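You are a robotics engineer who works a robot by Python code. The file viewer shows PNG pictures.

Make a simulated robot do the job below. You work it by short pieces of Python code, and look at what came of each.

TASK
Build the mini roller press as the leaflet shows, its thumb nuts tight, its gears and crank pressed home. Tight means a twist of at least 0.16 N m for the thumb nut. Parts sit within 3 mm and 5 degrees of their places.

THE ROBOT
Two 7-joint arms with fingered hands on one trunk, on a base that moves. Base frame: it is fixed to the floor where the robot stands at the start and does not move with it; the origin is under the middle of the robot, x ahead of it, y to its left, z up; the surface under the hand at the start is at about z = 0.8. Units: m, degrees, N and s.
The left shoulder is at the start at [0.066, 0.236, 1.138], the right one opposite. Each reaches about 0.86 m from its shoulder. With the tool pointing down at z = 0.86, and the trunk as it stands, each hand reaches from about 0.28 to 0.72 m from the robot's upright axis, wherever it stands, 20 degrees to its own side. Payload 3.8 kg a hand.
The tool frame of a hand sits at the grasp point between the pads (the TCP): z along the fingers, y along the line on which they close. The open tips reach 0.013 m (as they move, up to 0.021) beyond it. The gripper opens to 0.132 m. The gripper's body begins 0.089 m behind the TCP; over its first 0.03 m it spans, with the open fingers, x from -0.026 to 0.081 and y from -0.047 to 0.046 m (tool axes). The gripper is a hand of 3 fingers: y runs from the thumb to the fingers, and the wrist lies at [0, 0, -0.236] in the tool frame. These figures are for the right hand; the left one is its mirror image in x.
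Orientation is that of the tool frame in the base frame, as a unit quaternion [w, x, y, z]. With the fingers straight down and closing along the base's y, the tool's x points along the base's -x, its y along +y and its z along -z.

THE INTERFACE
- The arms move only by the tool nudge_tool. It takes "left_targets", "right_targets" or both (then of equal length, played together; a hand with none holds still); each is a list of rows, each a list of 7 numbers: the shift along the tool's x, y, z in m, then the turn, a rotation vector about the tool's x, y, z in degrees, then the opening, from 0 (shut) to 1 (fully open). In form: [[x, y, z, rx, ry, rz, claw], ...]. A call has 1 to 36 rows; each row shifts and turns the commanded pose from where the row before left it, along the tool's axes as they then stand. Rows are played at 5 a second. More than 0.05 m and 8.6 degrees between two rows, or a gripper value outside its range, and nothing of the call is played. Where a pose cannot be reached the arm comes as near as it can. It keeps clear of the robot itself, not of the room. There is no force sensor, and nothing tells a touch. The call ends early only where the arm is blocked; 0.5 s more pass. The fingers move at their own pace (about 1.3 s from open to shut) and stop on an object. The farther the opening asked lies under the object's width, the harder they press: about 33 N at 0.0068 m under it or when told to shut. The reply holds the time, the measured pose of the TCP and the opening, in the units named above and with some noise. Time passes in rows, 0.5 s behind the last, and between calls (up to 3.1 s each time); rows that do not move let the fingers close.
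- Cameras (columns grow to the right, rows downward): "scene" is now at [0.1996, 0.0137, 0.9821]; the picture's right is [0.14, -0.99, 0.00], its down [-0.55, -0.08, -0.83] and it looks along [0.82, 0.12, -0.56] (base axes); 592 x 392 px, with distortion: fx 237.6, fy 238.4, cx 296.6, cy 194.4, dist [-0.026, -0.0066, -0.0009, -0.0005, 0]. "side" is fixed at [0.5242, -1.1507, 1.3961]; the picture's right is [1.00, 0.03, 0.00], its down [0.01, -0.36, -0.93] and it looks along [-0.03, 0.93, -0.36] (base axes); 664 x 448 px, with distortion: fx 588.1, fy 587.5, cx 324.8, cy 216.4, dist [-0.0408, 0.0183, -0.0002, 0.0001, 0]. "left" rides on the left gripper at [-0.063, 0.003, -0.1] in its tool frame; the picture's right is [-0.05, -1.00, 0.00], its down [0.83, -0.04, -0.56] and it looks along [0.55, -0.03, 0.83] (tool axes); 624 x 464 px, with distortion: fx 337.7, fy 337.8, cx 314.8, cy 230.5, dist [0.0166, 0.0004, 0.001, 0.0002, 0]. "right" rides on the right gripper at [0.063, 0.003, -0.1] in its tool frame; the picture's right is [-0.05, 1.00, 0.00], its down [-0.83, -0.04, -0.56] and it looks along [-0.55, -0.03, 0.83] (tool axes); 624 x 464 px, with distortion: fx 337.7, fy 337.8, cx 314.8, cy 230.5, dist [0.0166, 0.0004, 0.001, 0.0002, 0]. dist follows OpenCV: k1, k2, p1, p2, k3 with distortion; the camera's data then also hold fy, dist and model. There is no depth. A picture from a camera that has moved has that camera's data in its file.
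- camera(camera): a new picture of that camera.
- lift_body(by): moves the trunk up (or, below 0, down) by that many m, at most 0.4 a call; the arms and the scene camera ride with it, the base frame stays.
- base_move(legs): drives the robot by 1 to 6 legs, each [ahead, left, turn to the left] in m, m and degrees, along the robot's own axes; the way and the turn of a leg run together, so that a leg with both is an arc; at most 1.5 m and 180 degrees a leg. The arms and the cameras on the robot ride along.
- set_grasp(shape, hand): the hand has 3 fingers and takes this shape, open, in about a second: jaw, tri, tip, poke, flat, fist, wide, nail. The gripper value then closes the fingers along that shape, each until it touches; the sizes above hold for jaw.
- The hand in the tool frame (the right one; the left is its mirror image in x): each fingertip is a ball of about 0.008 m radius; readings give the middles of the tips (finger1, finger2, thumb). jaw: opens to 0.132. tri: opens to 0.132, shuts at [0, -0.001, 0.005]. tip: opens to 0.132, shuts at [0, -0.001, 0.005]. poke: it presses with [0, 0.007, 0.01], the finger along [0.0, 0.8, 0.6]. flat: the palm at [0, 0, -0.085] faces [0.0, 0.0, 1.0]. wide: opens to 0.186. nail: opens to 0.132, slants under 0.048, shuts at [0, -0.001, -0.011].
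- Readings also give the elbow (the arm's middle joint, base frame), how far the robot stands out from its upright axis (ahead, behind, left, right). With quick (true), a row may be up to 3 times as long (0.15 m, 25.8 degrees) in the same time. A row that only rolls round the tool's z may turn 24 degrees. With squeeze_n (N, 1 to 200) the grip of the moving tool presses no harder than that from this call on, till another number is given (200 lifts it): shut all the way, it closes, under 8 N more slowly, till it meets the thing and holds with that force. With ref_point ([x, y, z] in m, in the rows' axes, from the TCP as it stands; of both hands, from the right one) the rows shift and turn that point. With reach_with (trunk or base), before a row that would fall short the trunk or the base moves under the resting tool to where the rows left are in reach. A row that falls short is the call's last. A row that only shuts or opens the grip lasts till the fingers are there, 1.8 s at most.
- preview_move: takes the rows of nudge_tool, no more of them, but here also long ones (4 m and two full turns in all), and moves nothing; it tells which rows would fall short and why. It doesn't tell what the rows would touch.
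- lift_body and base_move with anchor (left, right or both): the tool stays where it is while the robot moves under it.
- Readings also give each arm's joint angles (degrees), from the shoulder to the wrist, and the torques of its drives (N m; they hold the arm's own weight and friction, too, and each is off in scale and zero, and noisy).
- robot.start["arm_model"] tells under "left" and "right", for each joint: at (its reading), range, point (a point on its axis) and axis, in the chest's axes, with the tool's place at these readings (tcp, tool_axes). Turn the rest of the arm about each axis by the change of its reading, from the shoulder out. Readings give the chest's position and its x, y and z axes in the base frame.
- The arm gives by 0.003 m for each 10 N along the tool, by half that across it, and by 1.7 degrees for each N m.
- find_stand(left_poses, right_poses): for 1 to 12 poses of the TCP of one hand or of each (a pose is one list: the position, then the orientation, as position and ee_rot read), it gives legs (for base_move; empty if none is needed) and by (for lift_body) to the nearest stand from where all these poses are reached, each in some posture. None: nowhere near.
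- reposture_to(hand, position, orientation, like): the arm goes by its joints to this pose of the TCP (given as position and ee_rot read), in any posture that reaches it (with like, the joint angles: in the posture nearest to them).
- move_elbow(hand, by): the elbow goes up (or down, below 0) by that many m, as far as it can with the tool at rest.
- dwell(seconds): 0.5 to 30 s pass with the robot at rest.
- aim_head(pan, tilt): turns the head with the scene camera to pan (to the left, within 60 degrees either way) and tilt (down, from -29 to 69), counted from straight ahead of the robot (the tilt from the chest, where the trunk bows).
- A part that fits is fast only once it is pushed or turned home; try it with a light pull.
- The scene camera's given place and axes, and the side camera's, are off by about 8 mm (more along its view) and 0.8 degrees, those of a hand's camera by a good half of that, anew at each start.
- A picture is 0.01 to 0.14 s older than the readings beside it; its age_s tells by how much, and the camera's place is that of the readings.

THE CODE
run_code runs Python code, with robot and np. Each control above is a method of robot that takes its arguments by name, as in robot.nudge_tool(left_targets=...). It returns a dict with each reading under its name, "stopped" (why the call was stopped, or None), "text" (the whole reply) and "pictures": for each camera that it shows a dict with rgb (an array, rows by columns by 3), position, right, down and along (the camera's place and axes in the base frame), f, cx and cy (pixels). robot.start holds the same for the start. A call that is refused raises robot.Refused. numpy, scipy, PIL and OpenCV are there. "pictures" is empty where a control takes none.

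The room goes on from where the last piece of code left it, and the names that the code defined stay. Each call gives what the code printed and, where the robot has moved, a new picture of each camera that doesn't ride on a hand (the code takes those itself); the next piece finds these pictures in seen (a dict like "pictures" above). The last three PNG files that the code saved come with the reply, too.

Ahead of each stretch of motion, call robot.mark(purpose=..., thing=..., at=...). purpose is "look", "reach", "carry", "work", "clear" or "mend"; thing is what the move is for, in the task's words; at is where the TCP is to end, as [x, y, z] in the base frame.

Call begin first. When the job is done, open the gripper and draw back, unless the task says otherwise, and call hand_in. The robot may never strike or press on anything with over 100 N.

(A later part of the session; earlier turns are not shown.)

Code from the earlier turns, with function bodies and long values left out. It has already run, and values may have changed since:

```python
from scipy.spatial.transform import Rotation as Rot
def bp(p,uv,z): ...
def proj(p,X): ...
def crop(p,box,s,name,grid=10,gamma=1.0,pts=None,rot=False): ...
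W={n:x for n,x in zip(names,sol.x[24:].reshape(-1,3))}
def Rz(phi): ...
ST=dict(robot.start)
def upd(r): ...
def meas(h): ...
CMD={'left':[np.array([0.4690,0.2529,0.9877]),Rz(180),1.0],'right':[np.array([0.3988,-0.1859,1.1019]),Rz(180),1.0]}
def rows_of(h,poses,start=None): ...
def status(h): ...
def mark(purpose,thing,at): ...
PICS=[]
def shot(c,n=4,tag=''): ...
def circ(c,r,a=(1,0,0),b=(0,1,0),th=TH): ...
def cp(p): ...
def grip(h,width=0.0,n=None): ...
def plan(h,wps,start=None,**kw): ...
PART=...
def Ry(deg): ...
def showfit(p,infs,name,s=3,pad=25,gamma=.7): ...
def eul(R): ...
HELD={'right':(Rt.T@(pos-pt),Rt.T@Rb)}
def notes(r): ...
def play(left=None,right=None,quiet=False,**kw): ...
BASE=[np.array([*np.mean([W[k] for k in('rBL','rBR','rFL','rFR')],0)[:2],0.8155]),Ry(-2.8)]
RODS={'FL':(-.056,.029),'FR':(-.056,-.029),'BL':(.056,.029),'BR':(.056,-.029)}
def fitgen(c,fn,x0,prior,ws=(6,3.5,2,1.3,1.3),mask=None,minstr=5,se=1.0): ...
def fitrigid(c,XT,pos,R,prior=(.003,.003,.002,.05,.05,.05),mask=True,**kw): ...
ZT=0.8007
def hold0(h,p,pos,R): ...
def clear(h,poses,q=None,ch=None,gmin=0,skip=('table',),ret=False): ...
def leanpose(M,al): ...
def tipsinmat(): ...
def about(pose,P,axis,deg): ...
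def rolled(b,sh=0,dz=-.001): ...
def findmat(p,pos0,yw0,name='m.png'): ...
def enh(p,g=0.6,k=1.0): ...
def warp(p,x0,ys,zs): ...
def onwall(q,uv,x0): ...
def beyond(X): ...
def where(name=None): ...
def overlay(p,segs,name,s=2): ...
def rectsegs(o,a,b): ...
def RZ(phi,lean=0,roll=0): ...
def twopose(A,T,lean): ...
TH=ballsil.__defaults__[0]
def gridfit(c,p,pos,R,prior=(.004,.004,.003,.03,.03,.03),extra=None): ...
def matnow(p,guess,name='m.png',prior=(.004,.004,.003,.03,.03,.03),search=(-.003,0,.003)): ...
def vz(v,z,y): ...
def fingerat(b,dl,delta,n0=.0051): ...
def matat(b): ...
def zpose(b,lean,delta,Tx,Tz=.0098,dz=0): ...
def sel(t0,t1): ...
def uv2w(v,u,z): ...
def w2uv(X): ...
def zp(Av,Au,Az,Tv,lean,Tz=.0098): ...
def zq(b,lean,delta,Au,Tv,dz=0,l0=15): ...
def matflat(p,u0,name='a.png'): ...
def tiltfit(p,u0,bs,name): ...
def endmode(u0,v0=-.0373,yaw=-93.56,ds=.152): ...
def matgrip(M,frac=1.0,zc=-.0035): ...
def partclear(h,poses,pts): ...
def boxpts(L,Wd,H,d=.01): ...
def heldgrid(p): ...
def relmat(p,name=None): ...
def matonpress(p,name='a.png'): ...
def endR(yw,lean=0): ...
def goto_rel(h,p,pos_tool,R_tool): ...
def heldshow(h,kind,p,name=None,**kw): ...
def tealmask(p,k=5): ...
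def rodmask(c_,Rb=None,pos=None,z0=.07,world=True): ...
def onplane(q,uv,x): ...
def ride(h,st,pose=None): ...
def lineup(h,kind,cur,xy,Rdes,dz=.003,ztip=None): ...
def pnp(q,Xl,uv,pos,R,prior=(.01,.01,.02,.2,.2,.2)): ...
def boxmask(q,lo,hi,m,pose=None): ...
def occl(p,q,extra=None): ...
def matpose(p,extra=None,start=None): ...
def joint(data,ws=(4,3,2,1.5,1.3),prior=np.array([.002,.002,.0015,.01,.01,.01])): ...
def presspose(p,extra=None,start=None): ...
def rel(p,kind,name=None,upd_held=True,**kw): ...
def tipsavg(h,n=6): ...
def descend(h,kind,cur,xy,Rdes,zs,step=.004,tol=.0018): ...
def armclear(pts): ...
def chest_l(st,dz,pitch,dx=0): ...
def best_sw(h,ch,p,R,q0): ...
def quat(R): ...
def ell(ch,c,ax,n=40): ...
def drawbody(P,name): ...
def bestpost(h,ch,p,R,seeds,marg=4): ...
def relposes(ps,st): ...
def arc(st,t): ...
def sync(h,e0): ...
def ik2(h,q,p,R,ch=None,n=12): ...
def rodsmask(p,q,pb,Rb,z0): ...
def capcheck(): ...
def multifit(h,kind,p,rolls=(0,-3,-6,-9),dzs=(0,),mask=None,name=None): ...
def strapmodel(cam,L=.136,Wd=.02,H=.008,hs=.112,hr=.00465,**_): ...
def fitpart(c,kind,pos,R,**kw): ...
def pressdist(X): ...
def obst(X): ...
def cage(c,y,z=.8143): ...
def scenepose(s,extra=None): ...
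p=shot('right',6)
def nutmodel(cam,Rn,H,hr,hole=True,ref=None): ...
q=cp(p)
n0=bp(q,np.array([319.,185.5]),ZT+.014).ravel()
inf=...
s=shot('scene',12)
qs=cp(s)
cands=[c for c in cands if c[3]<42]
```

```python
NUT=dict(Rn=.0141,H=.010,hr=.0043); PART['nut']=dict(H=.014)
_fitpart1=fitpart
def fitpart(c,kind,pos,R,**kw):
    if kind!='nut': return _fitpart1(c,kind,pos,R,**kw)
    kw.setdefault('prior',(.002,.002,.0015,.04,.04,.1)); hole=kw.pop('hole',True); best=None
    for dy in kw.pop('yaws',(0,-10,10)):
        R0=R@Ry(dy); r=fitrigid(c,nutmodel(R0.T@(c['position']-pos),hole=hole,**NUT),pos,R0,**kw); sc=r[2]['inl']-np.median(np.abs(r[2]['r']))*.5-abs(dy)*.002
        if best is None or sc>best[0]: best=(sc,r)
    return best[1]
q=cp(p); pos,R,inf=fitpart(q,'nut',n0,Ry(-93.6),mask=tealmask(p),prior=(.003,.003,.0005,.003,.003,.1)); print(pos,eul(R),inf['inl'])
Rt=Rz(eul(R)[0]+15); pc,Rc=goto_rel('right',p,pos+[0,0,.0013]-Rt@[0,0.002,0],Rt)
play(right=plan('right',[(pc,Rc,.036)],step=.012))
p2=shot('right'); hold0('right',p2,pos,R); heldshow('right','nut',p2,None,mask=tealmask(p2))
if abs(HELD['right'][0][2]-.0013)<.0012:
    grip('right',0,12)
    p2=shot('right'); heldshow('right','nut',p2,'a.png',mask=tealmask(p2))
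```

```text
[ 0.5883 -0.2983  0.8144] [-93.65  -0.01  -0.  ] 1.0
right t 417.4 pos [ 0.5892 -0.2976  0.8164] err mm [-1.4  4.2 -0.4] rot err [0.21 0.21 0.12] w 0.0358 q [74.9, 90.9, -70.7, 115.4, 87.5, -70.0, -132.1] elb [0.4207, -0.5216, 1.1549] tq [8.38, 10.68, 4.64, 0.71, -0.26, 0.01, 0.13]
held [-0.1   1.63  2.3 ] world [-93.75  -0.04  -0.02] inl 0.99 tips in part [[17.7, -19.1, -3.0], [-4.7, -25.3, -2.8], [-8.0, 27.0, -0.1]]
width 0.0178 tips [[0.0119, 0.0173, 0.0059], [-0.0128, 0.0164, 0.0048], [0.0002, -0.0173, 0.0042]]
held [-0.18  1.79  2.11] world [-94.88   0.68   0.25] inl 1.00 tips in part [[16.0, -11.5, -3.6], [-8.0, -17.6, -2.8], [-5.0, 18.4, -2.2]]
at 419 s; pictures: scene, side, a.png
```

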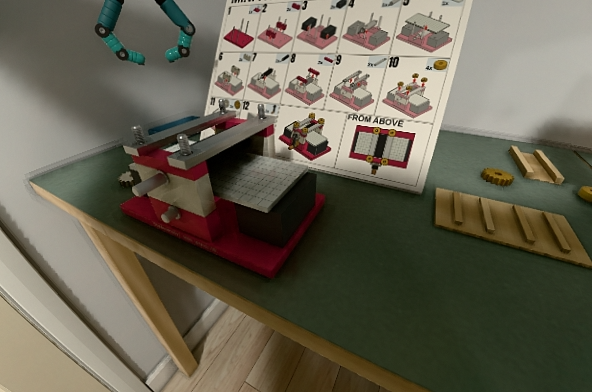

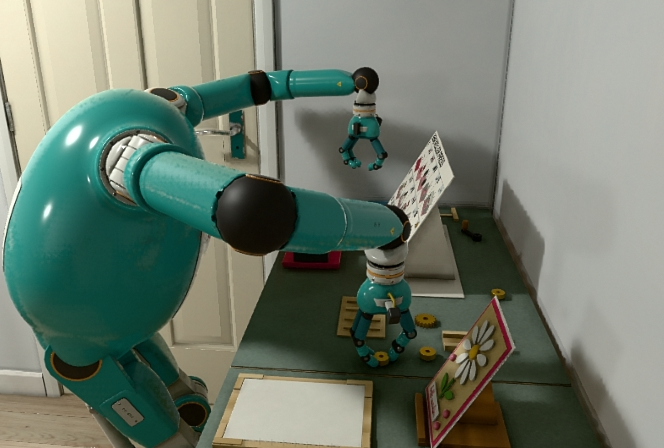

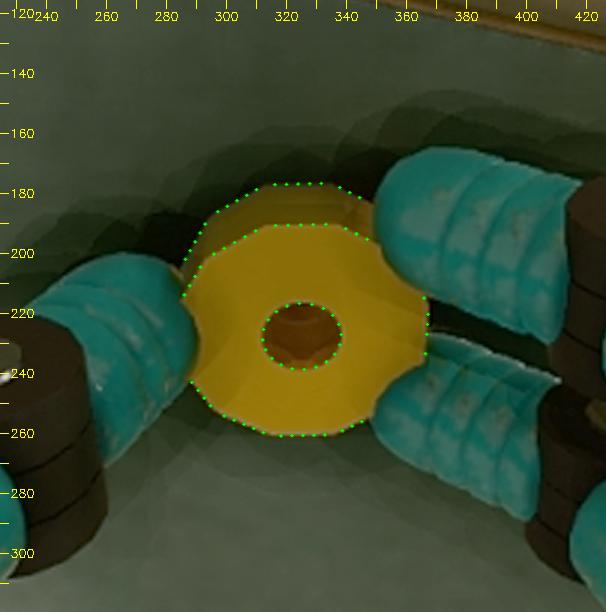

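```python
import inspect
from PIL import Image
p=shot('right'); Image.fromarray(p['rgb'].astype(np.uint8)).resize((1248,928)).save('a.png')
s=shot('scene'); Image.fromarray(s['rgb'].astype(np.uint8)).resize((1184,784)).save('b.png')
print({k:v for k,v in ST.items() if k not in('text','pictures')})
```

```text
{'stopped': None, 'time': 418.7, 'left_position': [0.5714, 0.3816, 0.9518], 'left_ee_rot': [0.001, -0.462, 0.887, 0.002], 'left_width': 0.03, 'left_shape': 'nail', 'left_fingertips': [[-0.0121, 0.0224, -0.0112], [0.0116, 0.0227, -0.0111], [0.0, -0.0248, -0.0119]], 'left_joint angles': [97.3, 66.5, -65.2, 78.5, -87.4, 95.0, -16.1], 'left_joint torques': [14.97, 7.24, 6.85, 0.26, -0.09, 0.08, -0.24], 'left_elbow': [0.2811, 0.4488, 1.158], 'right_position': [0.5893, -0.2977, 0.8165], 'right_ee_rot': [-0.001, 0.774, -0.633, 0.001], 'right_width': 0.0178, 'right_shape': 'jaw', 'right_fingertips': [[0.0119, 0.0173, 0.0059], [-0.0128, 0.0164, 0.0048], [0.0002, -0.0173, 0.0042]], 'right_joint angles': [74.9, 91.0, -70.7, 115.4, 87.4, -70.0, -132.0], 'right_joint torques': [8.62, 10.11, 4.64, 0.6, -0.23, 0.05, 0.05], 'right_elbow': [0.4207, -0.5216, 1.1549], 'trunk travel left (down, up)': [-0.427, 0.054], 'robot x, y, heading': [0.0905, -0.0623, 15.3], 'stands out': [0.651, 0.28, 0.507, 0.607], 'chest position': [0.1122, -0.0551, 1.1296], 'chest axes': [[0.9071, 0.2496, -0.3389], [-0.2653, 0.9642, 0.0], [0.3268, 0.0899, 0.9408]], 'head pan, tilt': [8.1, 33.8], 'arm_model': {'left': {'at': [93.7, 75.62, -56.52, 108.11, -81.33, 98.77, -34.5], 'range': [[-66.0, 170.0], [-23.0, 147.0], [-147.0, 147.0], [2.0, 144.0], [-164.0, 164.0], [-115.0, 115.0], [-172.0, 172.0]], 'point': [[0.02, 0.1739, 0.0], [0.0404, 0.2365, 0.0207], [0.0909, 0.3142, 0.0482], [0.2287, 0.4781, 0.1254], [0.2951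, 0.4178, 0.1689], [0.3918, 0.2531, 0.2358], [0.4101, 0.2531, 0.1839]], 'axis': [[0.0, -0.9553, -0.2955], [-0.0645, -0.2949, 0.9533], [-0.5224, -0.804, -0.2841], [0.5228, -0.0389, -0.8516], [-0.4778, 0.8139, -0.3305], [0.7766, 0.5673, 0.274], [-0.3328, 0.0002, 0.943]], 'slides': [False, False, False, False, False, False, False], 'tcp': [0.4705, 0.253, 0.0129], 'tool_axes': [[-0.943, -0.0011, -0.3328], [-0.001, 1.0, -0.0005], [0.3328, -0.0002, -0.943]]}, 'right': {'at': [104.04, 67.67, -43.29, 113.86, 112.31, -114.4, -13.14], 'range': [[-66.0, 170.0], [-23.0, 147.0], [-147.0, 147.0], [2.0, 144.0], [-164.0, 164.0], [-115.0, 115.0], [-172.0, 172.0]], 'point': [[0.02, -0.1739, 0.0], [0.0398, -0.2354, 0.0242], [0.0995, -0.3023, 0.0605], [0.2488, -0.4387, 0.165], [0.275, -0.365, 0.2269], [0.2868, -0.1857, 0.3199], [0.3051, -0.1856, 0.268]], 'axis': [[0.0, -0.9553, 0.2955], [0.2427, -0.2867, -0.9268], [0.6173, -0.6914, 0.3755], [-0.7111, -0.2861, 0.6423], [0.0581, 0.8864, 0.4592], [0.9182, -0.228, 0.324], [0.3329, 0.0006, -0.943]], 'slides': [False, False, False, False, False, False, False], 'tcp': [0.3655, -0.1855, 0.097], 'tool_axes': [[-0.943, 0.0007, -0.3329], [0.0004, 1.0, 0.0008], [0.3329, 0.0006, -0.943]]}}, "right joints allow a turn about the tool's z of": [300.0, -40.0], "left joints allow a turn about the tool's z of": [150.0, -190.0], 'stopped in leg 1': "the robot was blocked (the scanner: something stands in the base's way); the commanded pose is now the measured one"}
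at 419 s; pictures: a.png, b.png
```

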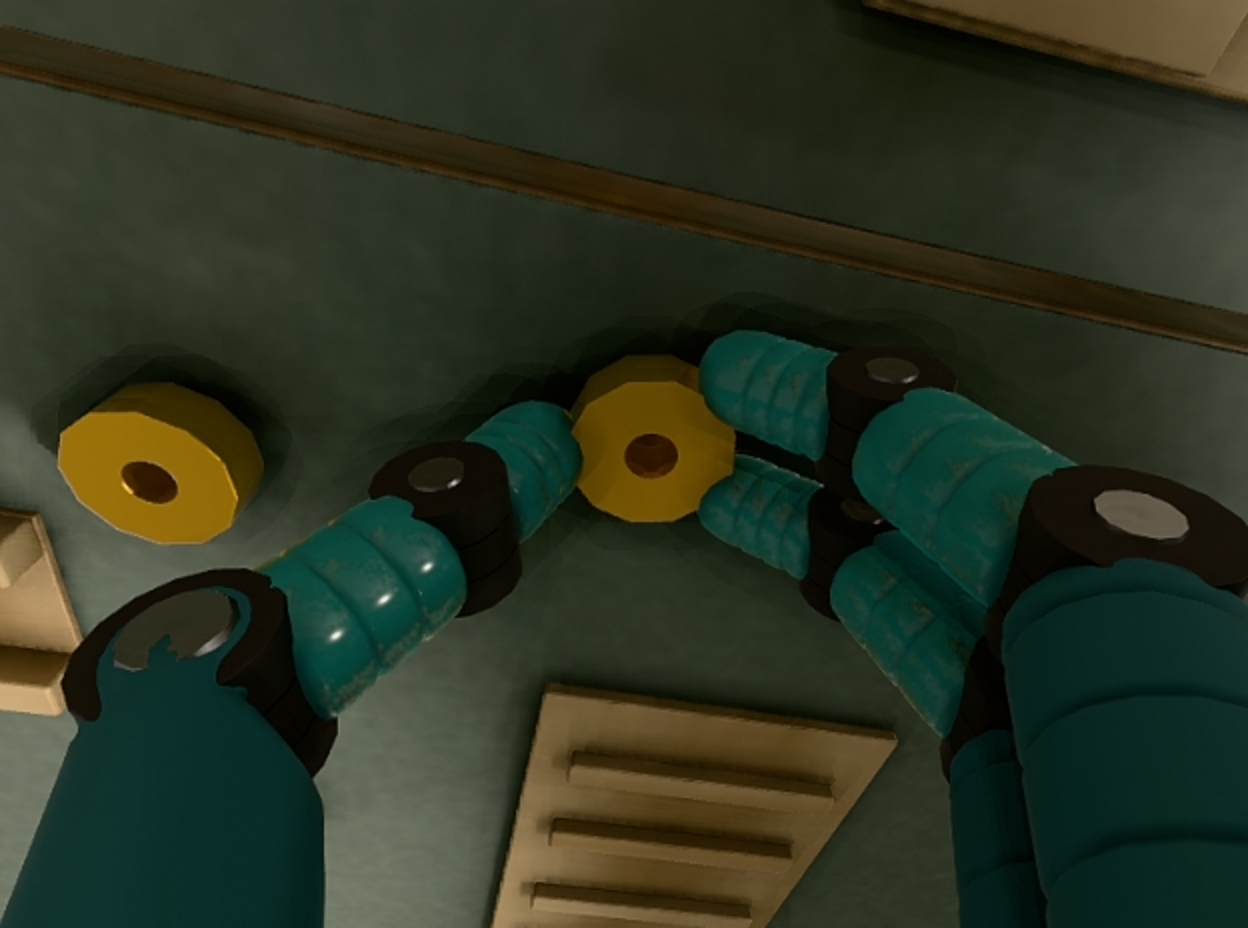

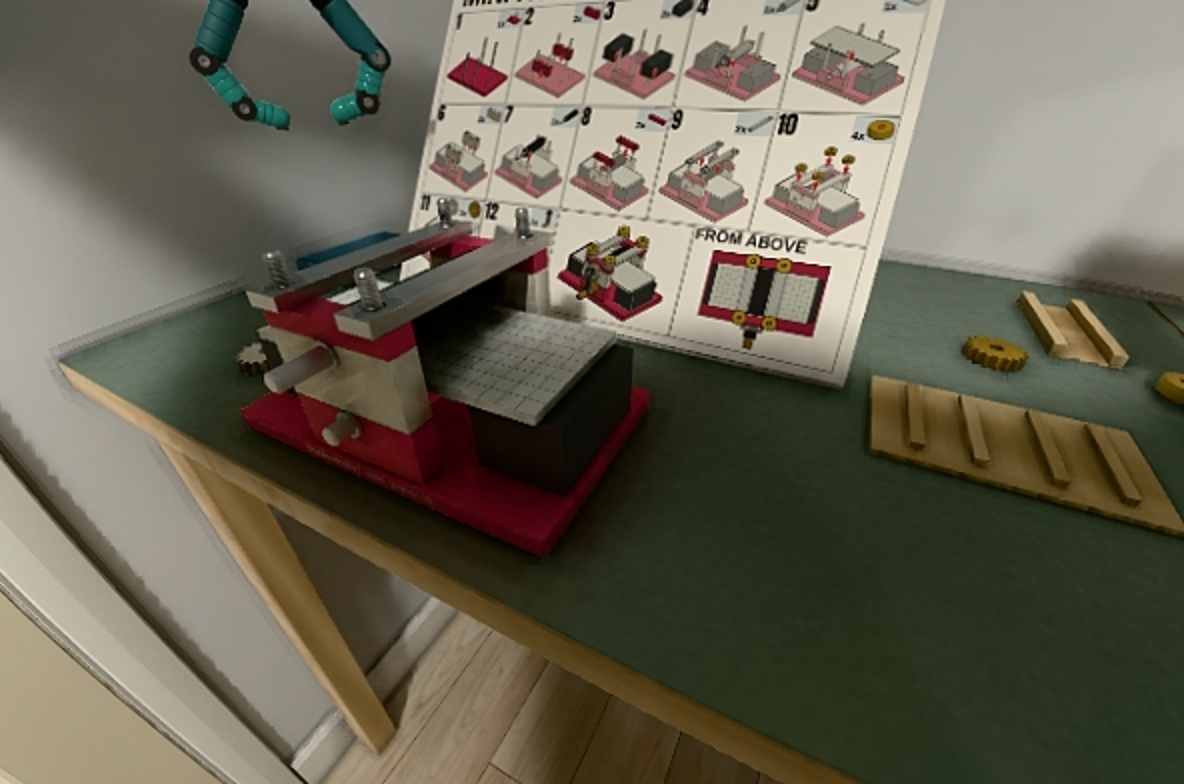

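```python
PART['nut'].update(L=.027,Wd=.027)
def nutpose(rod,ztop,phi,h='right'):
    c=BASE[0]+BASE[1]@np.array([*RODS[rod],ztop]); R=Rz(phi); return c-R@HELD[h][0],R
p0,R0,g=CMD['right']
for rod in('FR','BR'):
  for phi in (280,300,320):
    pa,Ra=nutpose(rod,.1052+.014+.008,phi)
    ps=plan('right',[(p0+[0,0,.03],R0),((.56,-.24,.92),Rz(283)),(pa+[0.01,-.1,.02],Ra),(pa,Ra)],step=.04)
    clear('right',ps)
```

```text
right n 17 ikerr 0.0001 q end [115.  18. -71.  96.  94. -92. -72.] elbow [ 0.507 -0.124  1.167] {'hand-rods': (10, 16), 'hand-press': (26, 16)}
right n 17 ikerr 0.0001 q end [114.  18. -71.  96.  94. -93. -92.] elbow [ 0.507 -0.124  1.165] {'hand-rods': (10, 16), 'hand-press': (26, 16)}
right n 17 ikerr 0.0001 q end [ 114.   18.  -70.   96.   94.  -93. -112.] elbow [ 0.507 -0.123  1.163] {'hand-rods': (10, 16), 'hand-press': (26, 16)}
right n 16 ikerr 0.0001 q end [112.  23. -71.  82.  93. -94. -92.] elbow [ 0.519 -0.151  1.161] {'hand-rods': (10, 15), 'hand-press': (26, 15)}
right n 16 ikerr 0.0001 q end [ 112.   23.  -70.   82.   92.  -94. -112.] elbow [ 0.519 -0.15   1.159] {'hand-rods': (10, 15), 'hand-press': (26, 15)}
right n 16 ikerr 0.0001 q end [ 112.   23.  -70.   82.   92.  -94. -132.] elbow [ 0.519 -0.15   1.158] {'hand-rods': (10, 15), 'hand-press': (26, 15)}
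at 419 s; pictures: none, as the robot has not moved
```

```python
pa,Ra=nutpose('FR',.1052+.014+.012,292)
mark('carry','thumb nut',nutpose('FR',.1052+.012,292)[0])
p0,R0,g=CMD['right']
ps=[(p0+[0,0,z],R0,g) for z in(.002,.006,.014,.026)]
play(right=ps); p=shot('right'); heldshow('right','nut',p,'a.png',mask=tealmask(p))
```

```text
right t 419.9 pos [ 0.5893 -0.2978  0.8415] err mm [-1.3  4.  -1.3] rot err [0.21 0.21 0.12] w 0.0183 q [76.7, 92.9, -68.9, 116.7, 90.2, -72.7, -132.6] elb [0.4154, -0.5276, 1.1674] tq [9.01, 11.12, 5.0, 0.08, -0.21, -0.1, 0.04]
held [-0.29  1.88  2.21] world [-96.12   1.44  -0.07] inl 0.99 tips in part [[16.4, -11.0, -3.3], [-7.5, -17.6, -2.8], [-5.3, 18.4, -2.1]]
at 420 s; pictures: scene, side, a.png
```

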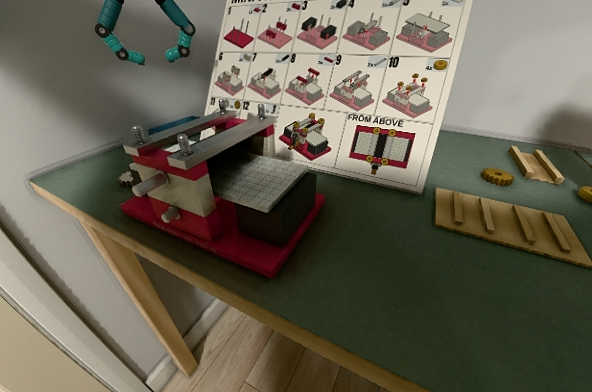

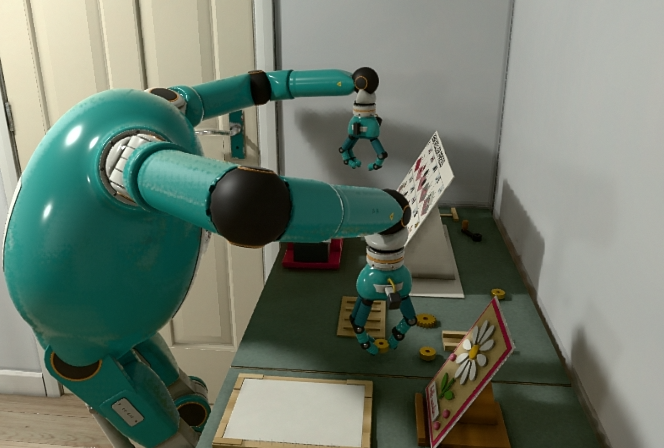

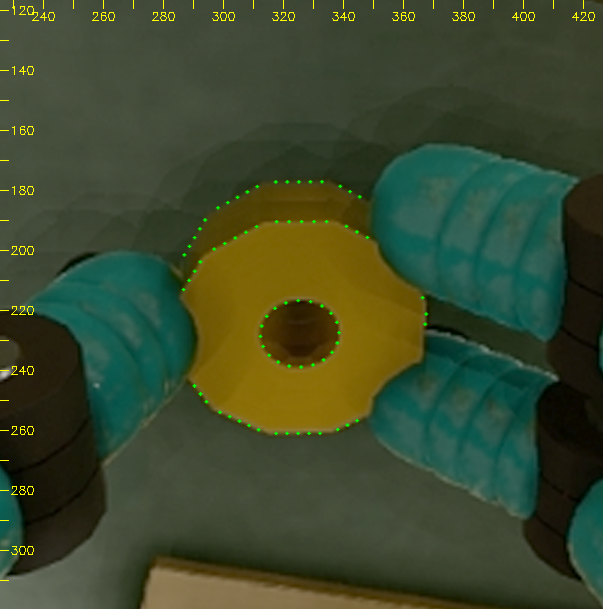

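```python
p0,R0,g=CMD['right']
ps=plan('right',[((.56,-.24,.92),Rz(284)),(pa+[0.02,-.1,.012],Ra),(pa,Ra)],step=.04)
clear('right',ps); play(right=ps)
p=shot('right'); cur=rel(p,'nut','a.png')
crop(p,(200,100,460,340),4,'b.png',gamma=.7);
```

```text
right n 16 ikerr 0.0001 q end [115.  18. -70.  96.  94. -93. -84.] elbow [ 0.507 -0.124  1.167] {'hand-rods': (13, 15), 'hand-press': (30, 15)}
right t 423.5 pos [0.3927 0.1553 0.952 ] err mm [-1.2  2.8  2.5] rot err [0.32 0.06 0.17] w 0.0178 q [115.3, 18.0, -71.0, 95.5, 95.2, -92.1, -84.4] elb [0.5064, -0.1217, 1.1738] tq [13.04, 7.12, 5.58, 0.47, -0.28, 0.11, 0.09]
held [-0.41  1.72  2.25] [-15.72  -0.15   0.86] inl 0.94
base [0.4491 0.1796 0.8175] [-2.8  -0.24 -0.17] med 0.23 n 131 | part top [-56.98 -26.09 133.1 ] bottom [-56.86 -25.99 119.11] [-80.84   0.32   0.55]
at 424 s; pictures: scene, side, a.png, b.png
```

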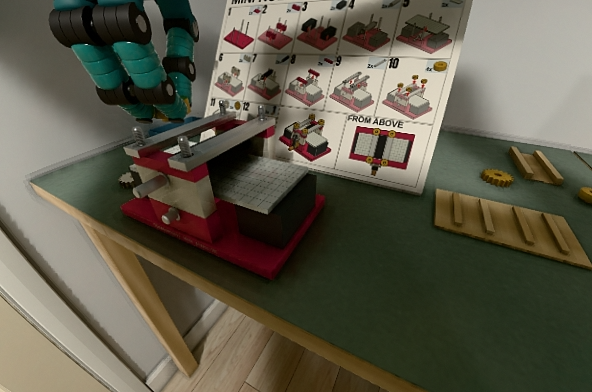

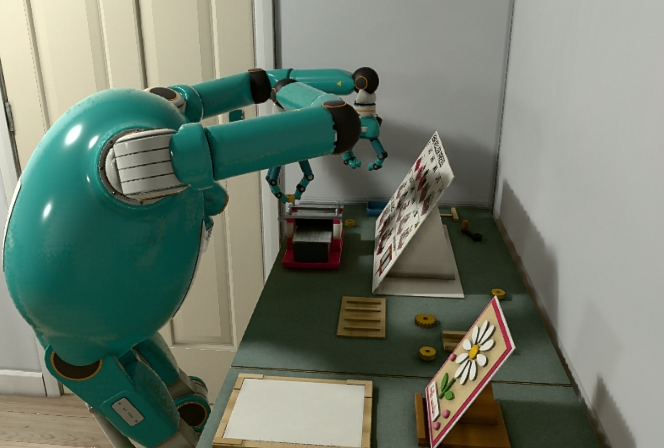

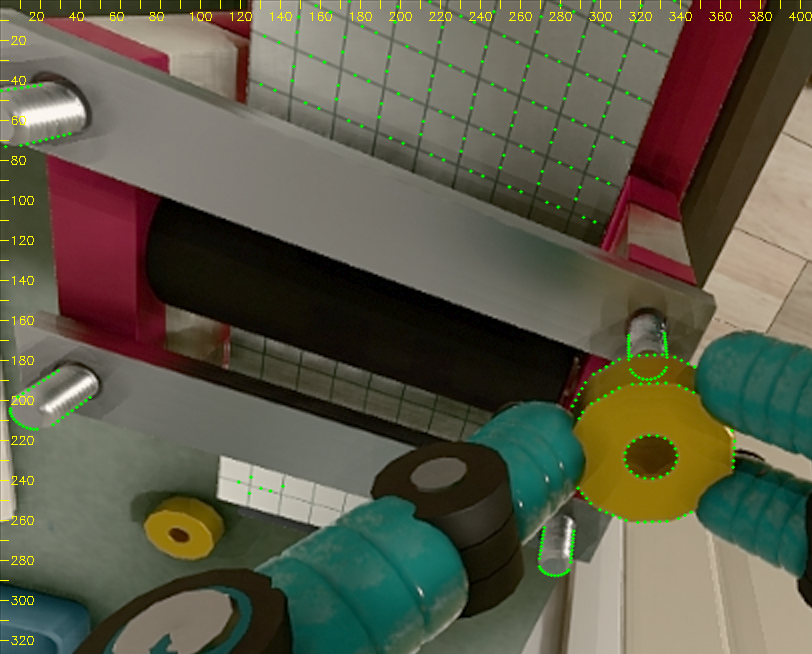

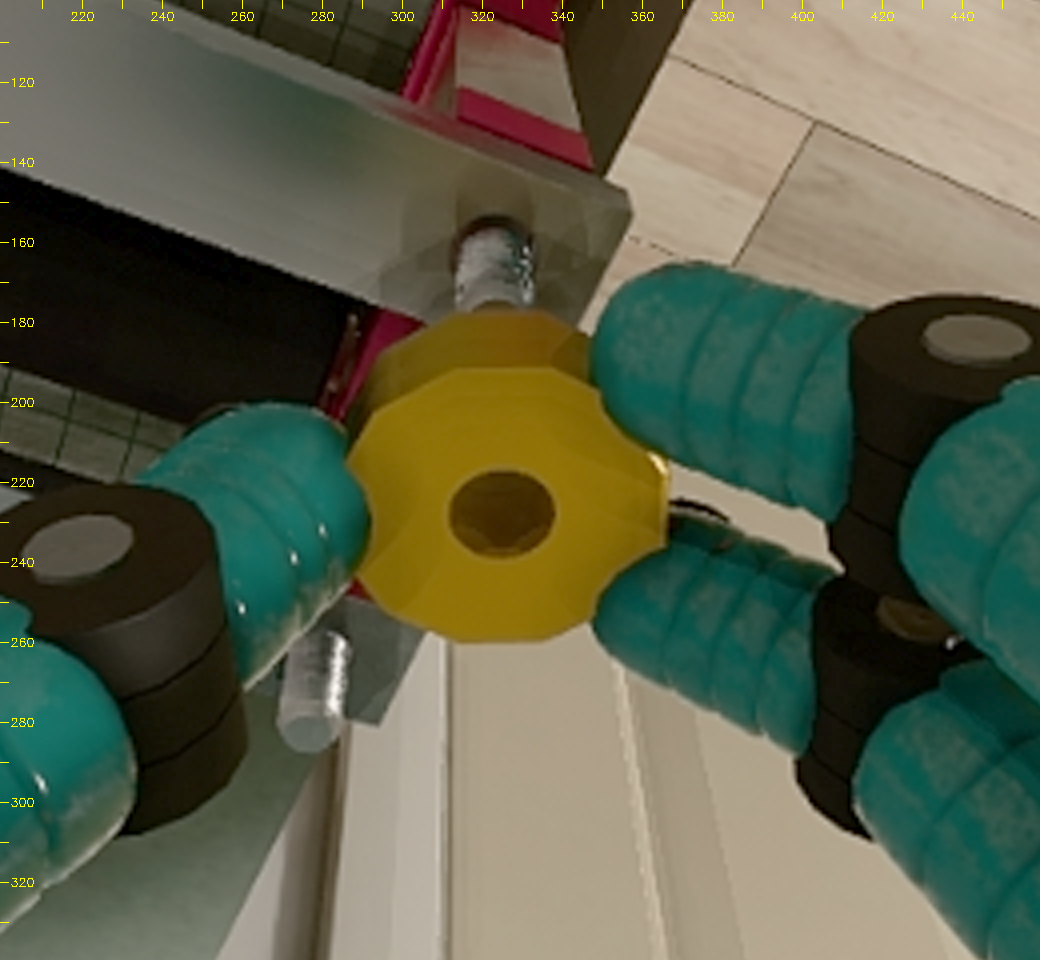

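```python
xy=np.array(RODS['FR']); Rdes=Ry(-80.84)
cur,e,p=lineup('right','nut',cur,xy,Rdes,dz=.002); print(e)
s=shot('scene'); crop(s,(130,90,240,180),8,'b.png',gamma=.8);
```

```text
right t 424.9 pos [0.393  0.1526 0.9388] err mm [-1.8  3.1  1.2] rot err [0.51 0.09 0.17] w 0.0178 q [113.9, 18.2, -71.8, 96.1, 94.3, -91.3, -84.6] elb [0.5052, -0.1235, 1.1655] tq [12.73, 6.11, 5.14, 0.56, -0.31, 0.05, 0.06]
held [-0.36  1.71  2.16] [-18.09  -0.41   0.94] inl 0.92
base [0.4502 0.1781 0.8153] [-2.8  -0.43 -0.26] med 0.13 n 143 | part top [-56.12 -28.96 121.35] bottom [-56.12 -28.94 107.35] [-83.17   0.08  -0.03]
0.00013691984811622877
at 425 s; pictures: scene, side, a.png, b.png
```

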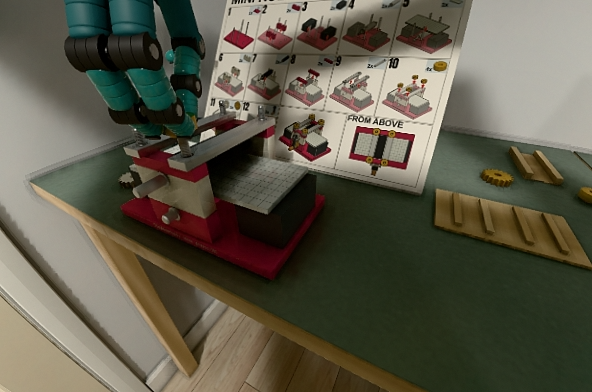

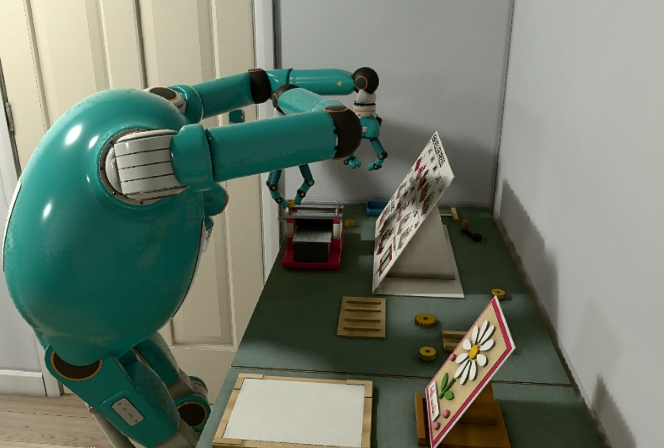

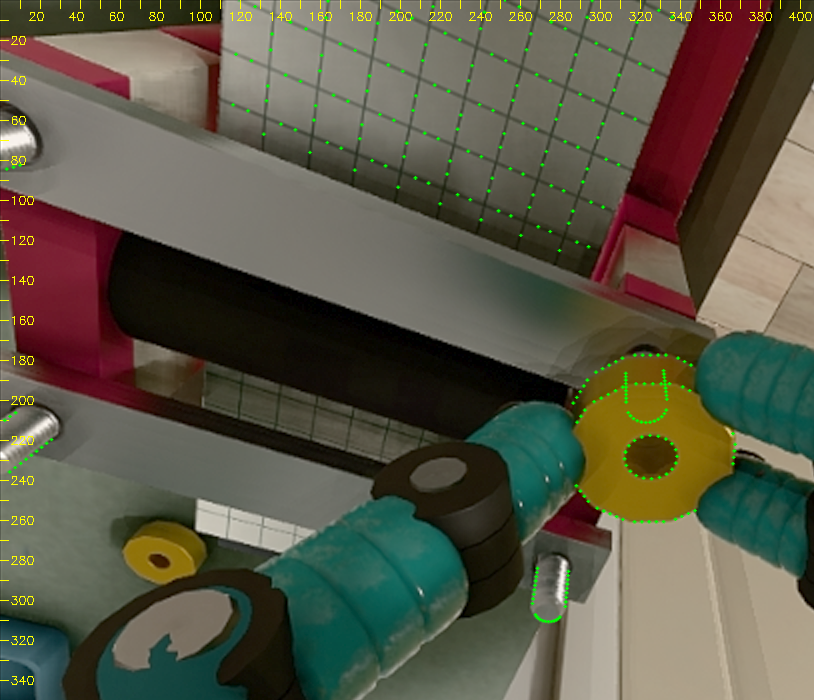

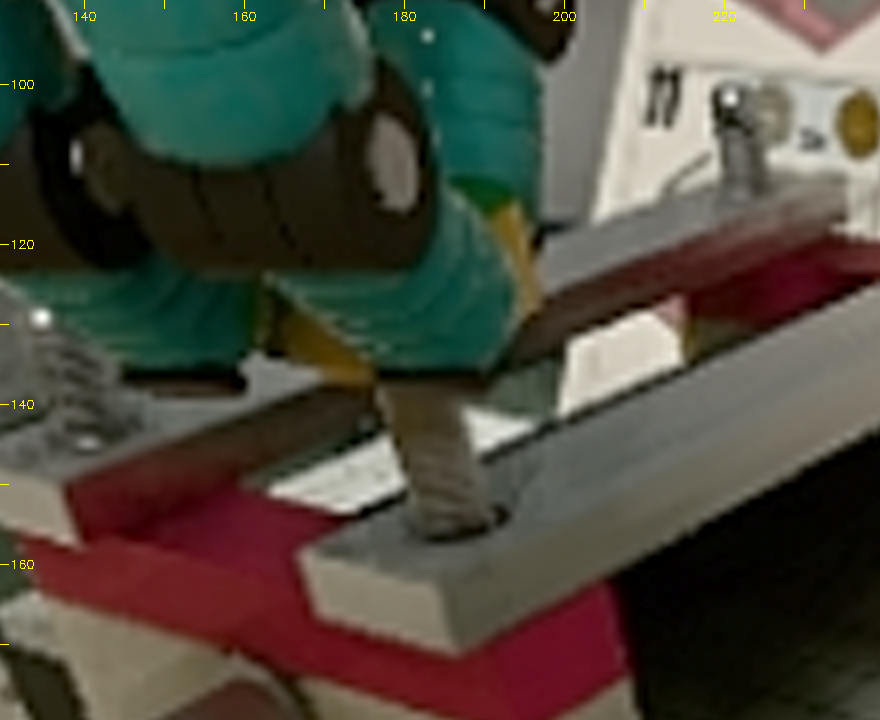

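```python
p0,R0,g=CMD['right']
play(right=[(p0-[0,0,z],R0,g) for z in(.0015,.003,.0045)]); p=shot('right'); cur=rel(p,'nut','a.png')
s=shot('scene'); crop(s,(130,90,240,180),8,'b.png',gamma=.8);
```

```text
right t 425.7 pos [0.3918 0.1536 0.9336] err mm [-3.   4.1  0.5] rot err [0.51 0.09 0.02] w 0.0178 q [113.5, 18.0, -72.1, 96.1, 93.8, -91.0, -84.6] elb [0.5076, -0.1235, 1.1638] tq [13.3, 5.68, 5.14, -0.01, -0.3, 0.09, 0.05]
held [-0.32  1.73  2.1 ] [-16.78  -0.47   1.09] inl 0.96
base [0.4501 0.1786 0.8165] [-2.72 -0.14  0.16] med 0.16 n 143 | part top [-56.18 -28.3  116.11] bottom [-56.09 -28.4  102.11] [-81.92  -0.47   0.29]
at 426 s; pictures: scene, side, a.png, b.png
```

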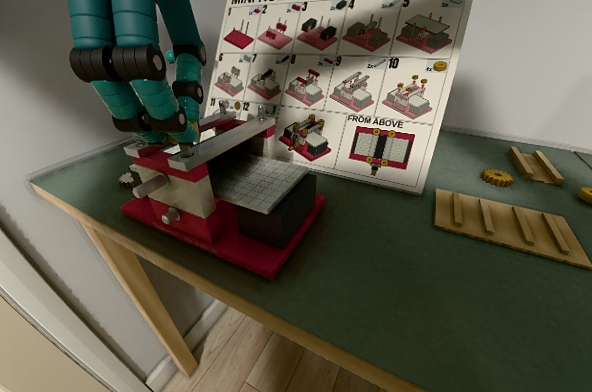

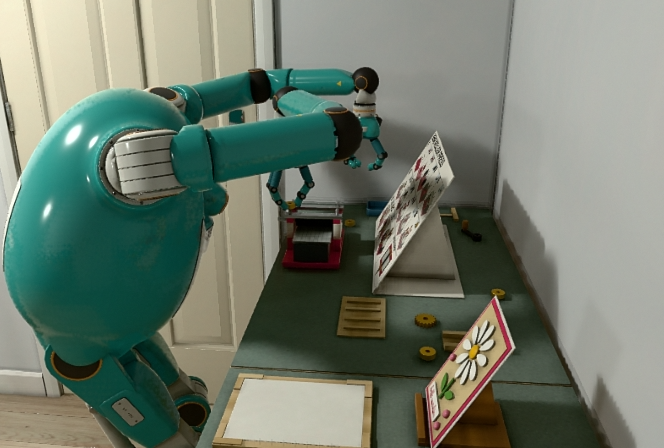

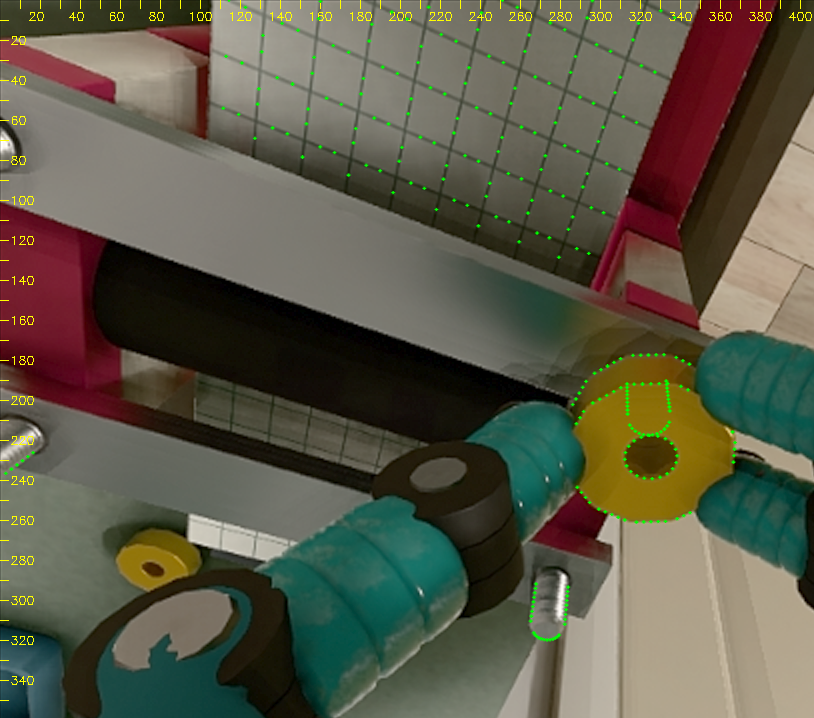

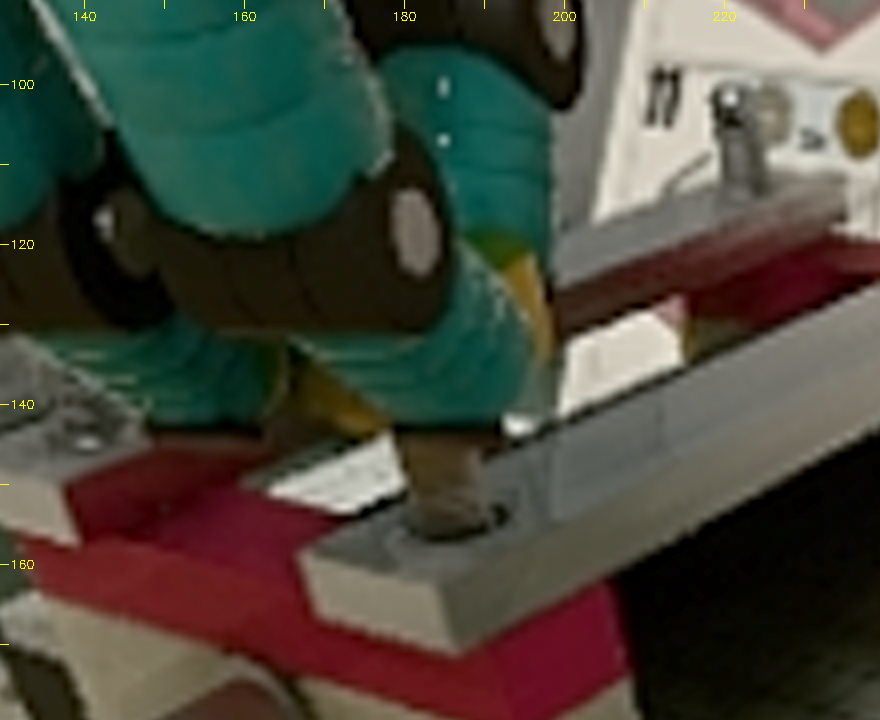

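```python
def down(h,dz,side=(0,0)):
    p0,R0,g=CMD[h]; n=max(1,int(np.ceil(abs(dz)/.0016)))
    play(**{h:[(p0+np.array([side[0],side[1],-dz])*(k+1)/n,R0,g) for k in range(n)]}); p=shot(h); return rel(p,'nut','a.png')
for k in range(3):
    z0=cur[0][2]; cur=down('right',.003,(0,-.0003) if k==0 else (0,0))
    if z0-cur[0][2]<.002: break
s=shot('scene'); crop(s,(130,90,240,180),8,'b.png',gamma=.8);
```

```text
right t 426.4 pos [0.3921 0.1513 0.9326] err mm [-2.7  2.1  2.5] rot err [0.51 0.09 0.02] w 0.0178 q [113.2, 18.0, -72.3, 96.3, 93.5, -90.8, -84.4] elb [0.5048, -0.1253, 1.161] tq [12.86, 5.64, 5.22, 0.99, -0.19, 0.13, 0.1]
held [-0.27  1.68  2.  ] [-17.35  -0.37   1.48] inl 0.97
base [0.4493 0.1788 0.8176] [-2.75  0.16  0.18] med 0.16 n 143 | part top [-57.15 -28.81 112.75] bottom [-56.88 -28.83  98.75] [-82.51  -0.24   1.08]
right t 428.3 pos [0.3932 0.153  0.9283] err mm [-1.6  3.8  1.2] rot err [0.51 0.09 0.02] w 0.0178 q [112.9, 17.9, -72.6, 96.3, 93.2, -90.6, -84.4] elb [0.5099, -0.1227, 1.157] tq [12.86, 5.28, 5.42, 0.72, -0.2, 0.15, 0.08]
held [-0.21  1.68  1.95] [-18.32  -0.5    1.42] inl 0.97
base [0.449  0.1779 0.8174] [-2.82  0.29 -0.07] med 0.14 n 147 | part top [-56.85 -29.09 109.81] bottom [-56.59 -29.14  95.81] [-83.39  -0.31   1.03]
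right t 430.0 pos [0.3938 0.1516 0.9271] err mm [-1.   2.4  3. ] rot err [0.51 0.09 0.02] w 0.0179 q [112.8, 17.9, -72.7, 96.3, 93.0, -90.5, -84.5] elb [0.5087, -0.1226, 1.1571] tq [12.39, 4.74, 4.76, 0.6, -0.23, 0.21, 0.07]
held [-0.19  1.5   1.75] [-18.64  -0.2    1.13] inl 0.97
base [0.4496 0.1786 0.8166] [-2.69 -0.1  -0.04] med 0.22 n 143 | part top [-56.1  -28.84 108.9 ] bottom [-55.98 -28.84  94.9 ] [-83.74  -0.05   0.46]
at 431 s; pictures: scene, side, a.png, b.png
```

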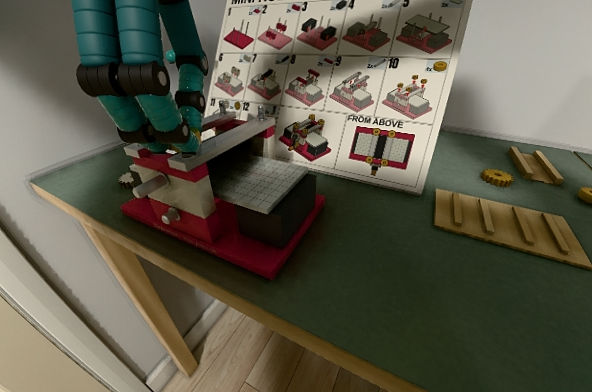

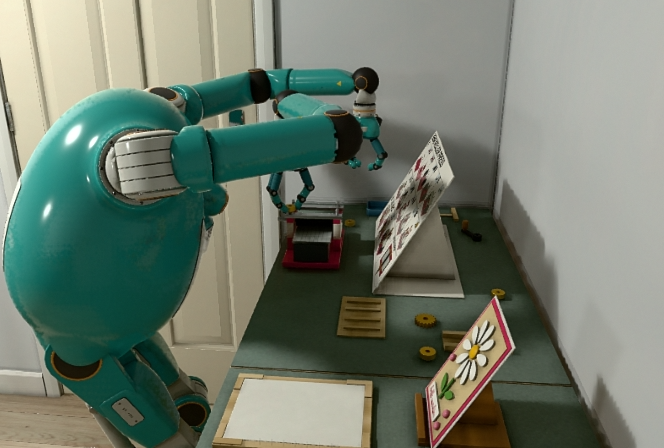

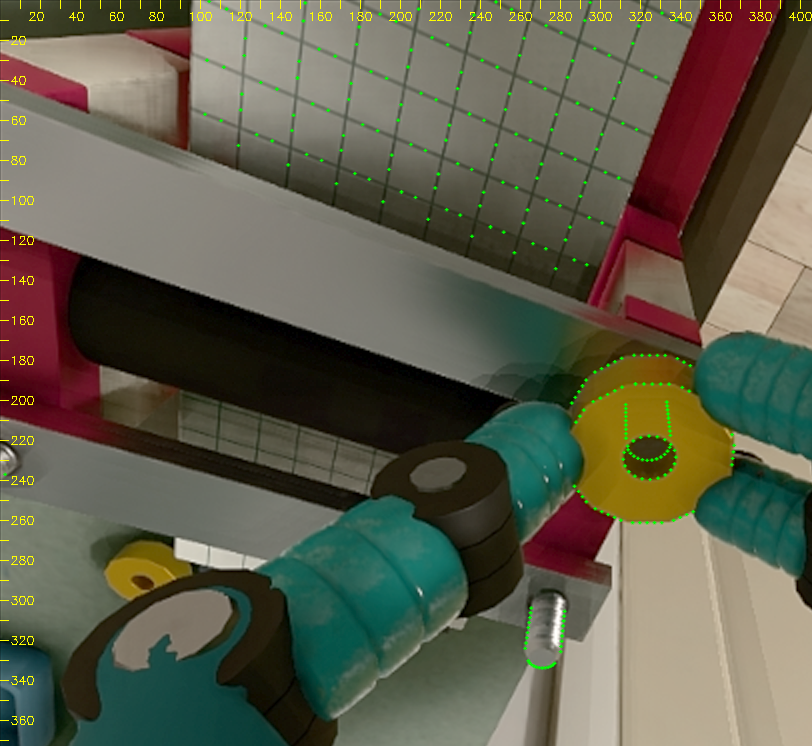

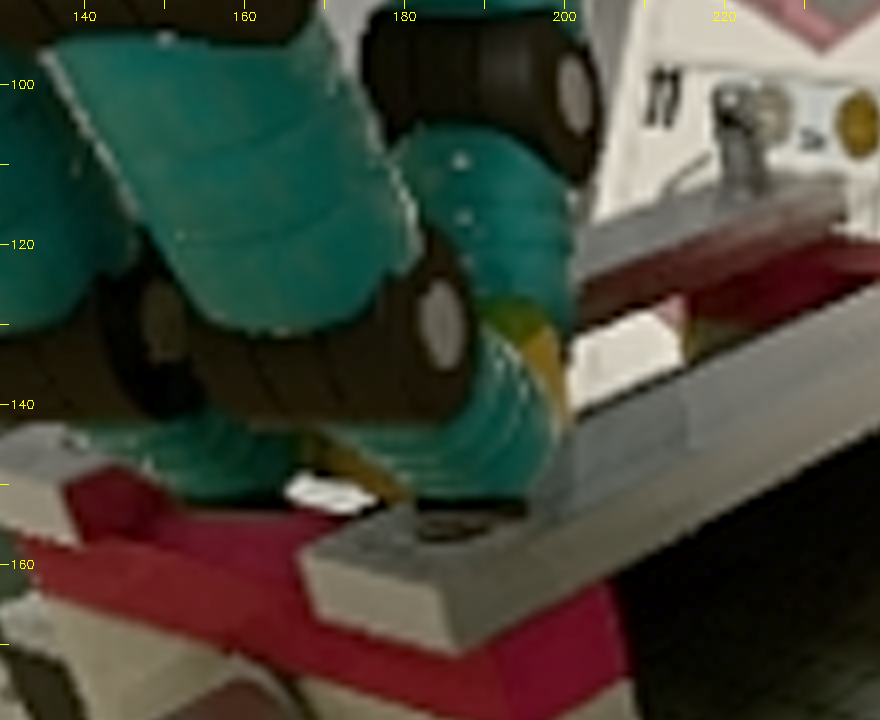

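```python
def roll(h,deg,dz=0.,c=None,g=None,step=22,ramp=True,**kw):
    """pure roll round the tool's z (positive = clockwise from above), about the point c of the tool frame"""
    c=np.array(HELD[h][0] if c is None else c,float); p,R,g0=CMD[h]; g=g0 if g is None else g
    n=max(1,int(np.ceil(abs(deg)/step+(1 if ramp and abs(deg)>2*step else 0)))); w=np.ones(n)
    if ramp and n>2: w[0]=w[-1]=.5
    w/=w.sum(); rows=[[0.,0.,float(dz*a),0.,0.,float(deg*a),float(g)] for a in w]
    r=upd(robot.nudge_tool(**{h+'_targets':rows},ref_point=[float(v) for v in c],**kw)); notes(r)
    R1=R@Rot.from_rotvec([0,0,np.radians(deg)]).as_matrix(); CMD[h]=[p+R@c+R[:,2]*dz-R1@c,R1,g]; status(h); return r
def upright(h,phi):
    """commanded orientation that makes the measured tool z plumb"""
    pm,Rm=meas(h); E=Rm@CMD[h][1].T; return E.T@Rz(phi)
def azim(R): return np.degrees(np.arctan2(R[1,0],R[0,0]))%360
p0,R0,g=CMD['right']; c=HELD['right'][0].copy(); ph=azim(meas('right')[1]); print(ph,meas('right')[1][:,2],R0[:,2])
mark('work','thumb nut',p0-[0,0,.003])
ps=[]
for k in(1,2):
    Rk=upright('right',ph-7*k)
    if k==1: Rk=Rot.from_matrix([Rk,R0@Rot.from_rotvec([0,0,np.radians(7)]).as_matrix()]).mean().as_matrix()
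    ps.append((p0+R0@c-Rk@c,Rk,g))
print(np.round(rows_of('right',ps),4))
play(right=ps)
roll('right',110,.0004,step=16)
p=shot('right'); cur=rel(p,'nut','a.png')
```

```text
292.0143751269515 [-0.0105  0.0023 -0.9999] [-0.009  -0.0066 -0.9999]
[[ 0.0002  0.     -0.      0.2655  0.1577  7.0008  0.    ]
 [ 0.0002  0.     -0.      0.2827  0.1241  7.0008  0.    ]]
right t 432.3 pos [0.3937 0.1512 0.9269] err mm [-1.2  2.3  2.8] rot err [0.35 0.08 0.28] w 0.0181 q [114.0, 18.0, -73.7, 96.5, 93.5, -89.9, -70.1] elb [0.5057, -0.1231, 1.1616] tq [11.88, 4.39, 4.63, 0.32, 0.02, 0.09, 0.05]
right t 434.3 pos [0.3922 0.1509 0.9263] err mm [-0.7  3.5  2.6] rot err [ 0.51  0.09 -0.05] w 0.0179 q [115.9, 18.7, -76.1, 97.1, 95.3, -87.1, 40.1] elb [0.5042, -0.1256, 1.1753] tq [12.07, 5.13, 4.57, -0.01, -0.1, 0.26, 0.1]
held [-0.48  1.49  1.91] [-16.99  -1.02   0.05] inl 0.94
base [0.4501 0.1798 0.8168] [-2.81 -0.33  0.12] med 0.21 n 75 | part top [-55.34 -29.06 108.29] bottom [-55.61 -28.97  94.3 ] [153.89  -1.19   0.16]
at 435 s; pictures: scene, side, a.png
```

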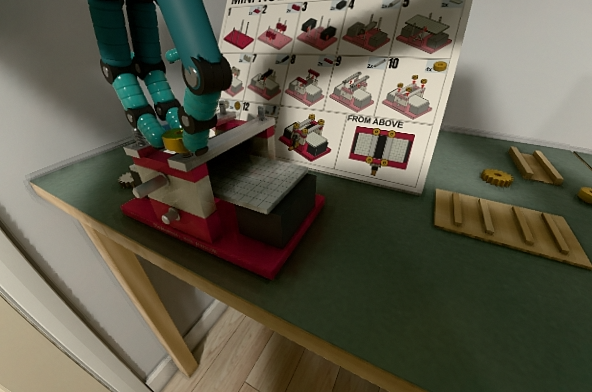

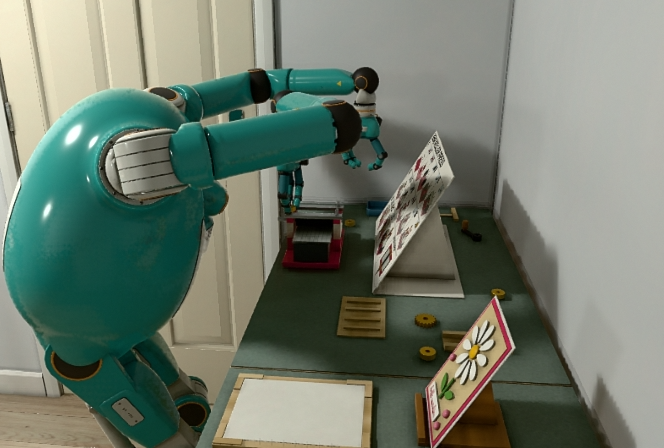

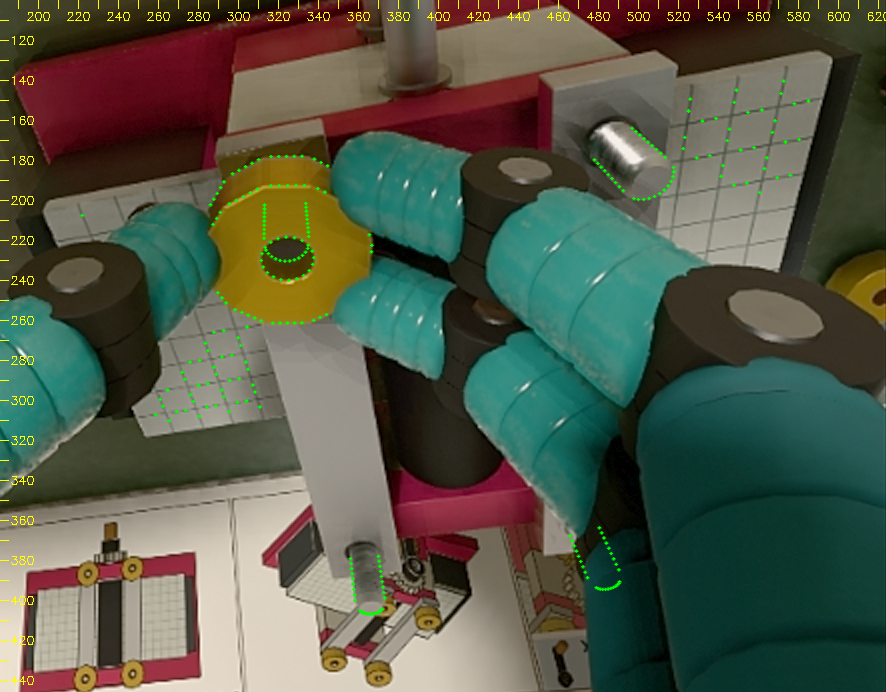

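```python
roll('right',126,.0005,step=21)
p=shot('right'); cur=rel(p,'nut','a.png'); print(ST["right joints allow a turn about the tool's z of"])
s=shot('scene'); crop(s,(130,90,240,180),8,'b.png',gamma=.8);
```

```text
right t 439.5 pos [0.3914 0.1531 0.9253] err mm [-1.6  2.9  2.1] rot err [0.32 0.26 0.09] w 0.018 q [120.5, 19.1, -80.7, 96.3, 99.6, -82.4, 165.2] elb [0.5023, -0.1189, 1.1983] tq [11.56, 6.25, 4.44, 0.26, -0.01, 0.12, 0.12]
held [-0.4   1.59  1.58] [-17.9   -0.56   0.56] inl 0.78
base [0.4508 0.1796 0.817 ] [-2.73 -0.29 -0.11] med 0.11 n 70 | part top [-56.12 -29.75 108.  ] bottom [-56.17 -29.6   94.  ] [26.99 -0.1   0.65]
[10.0, -330.0]
at 441 s; pictures: scene, side, a.png, b.png
```

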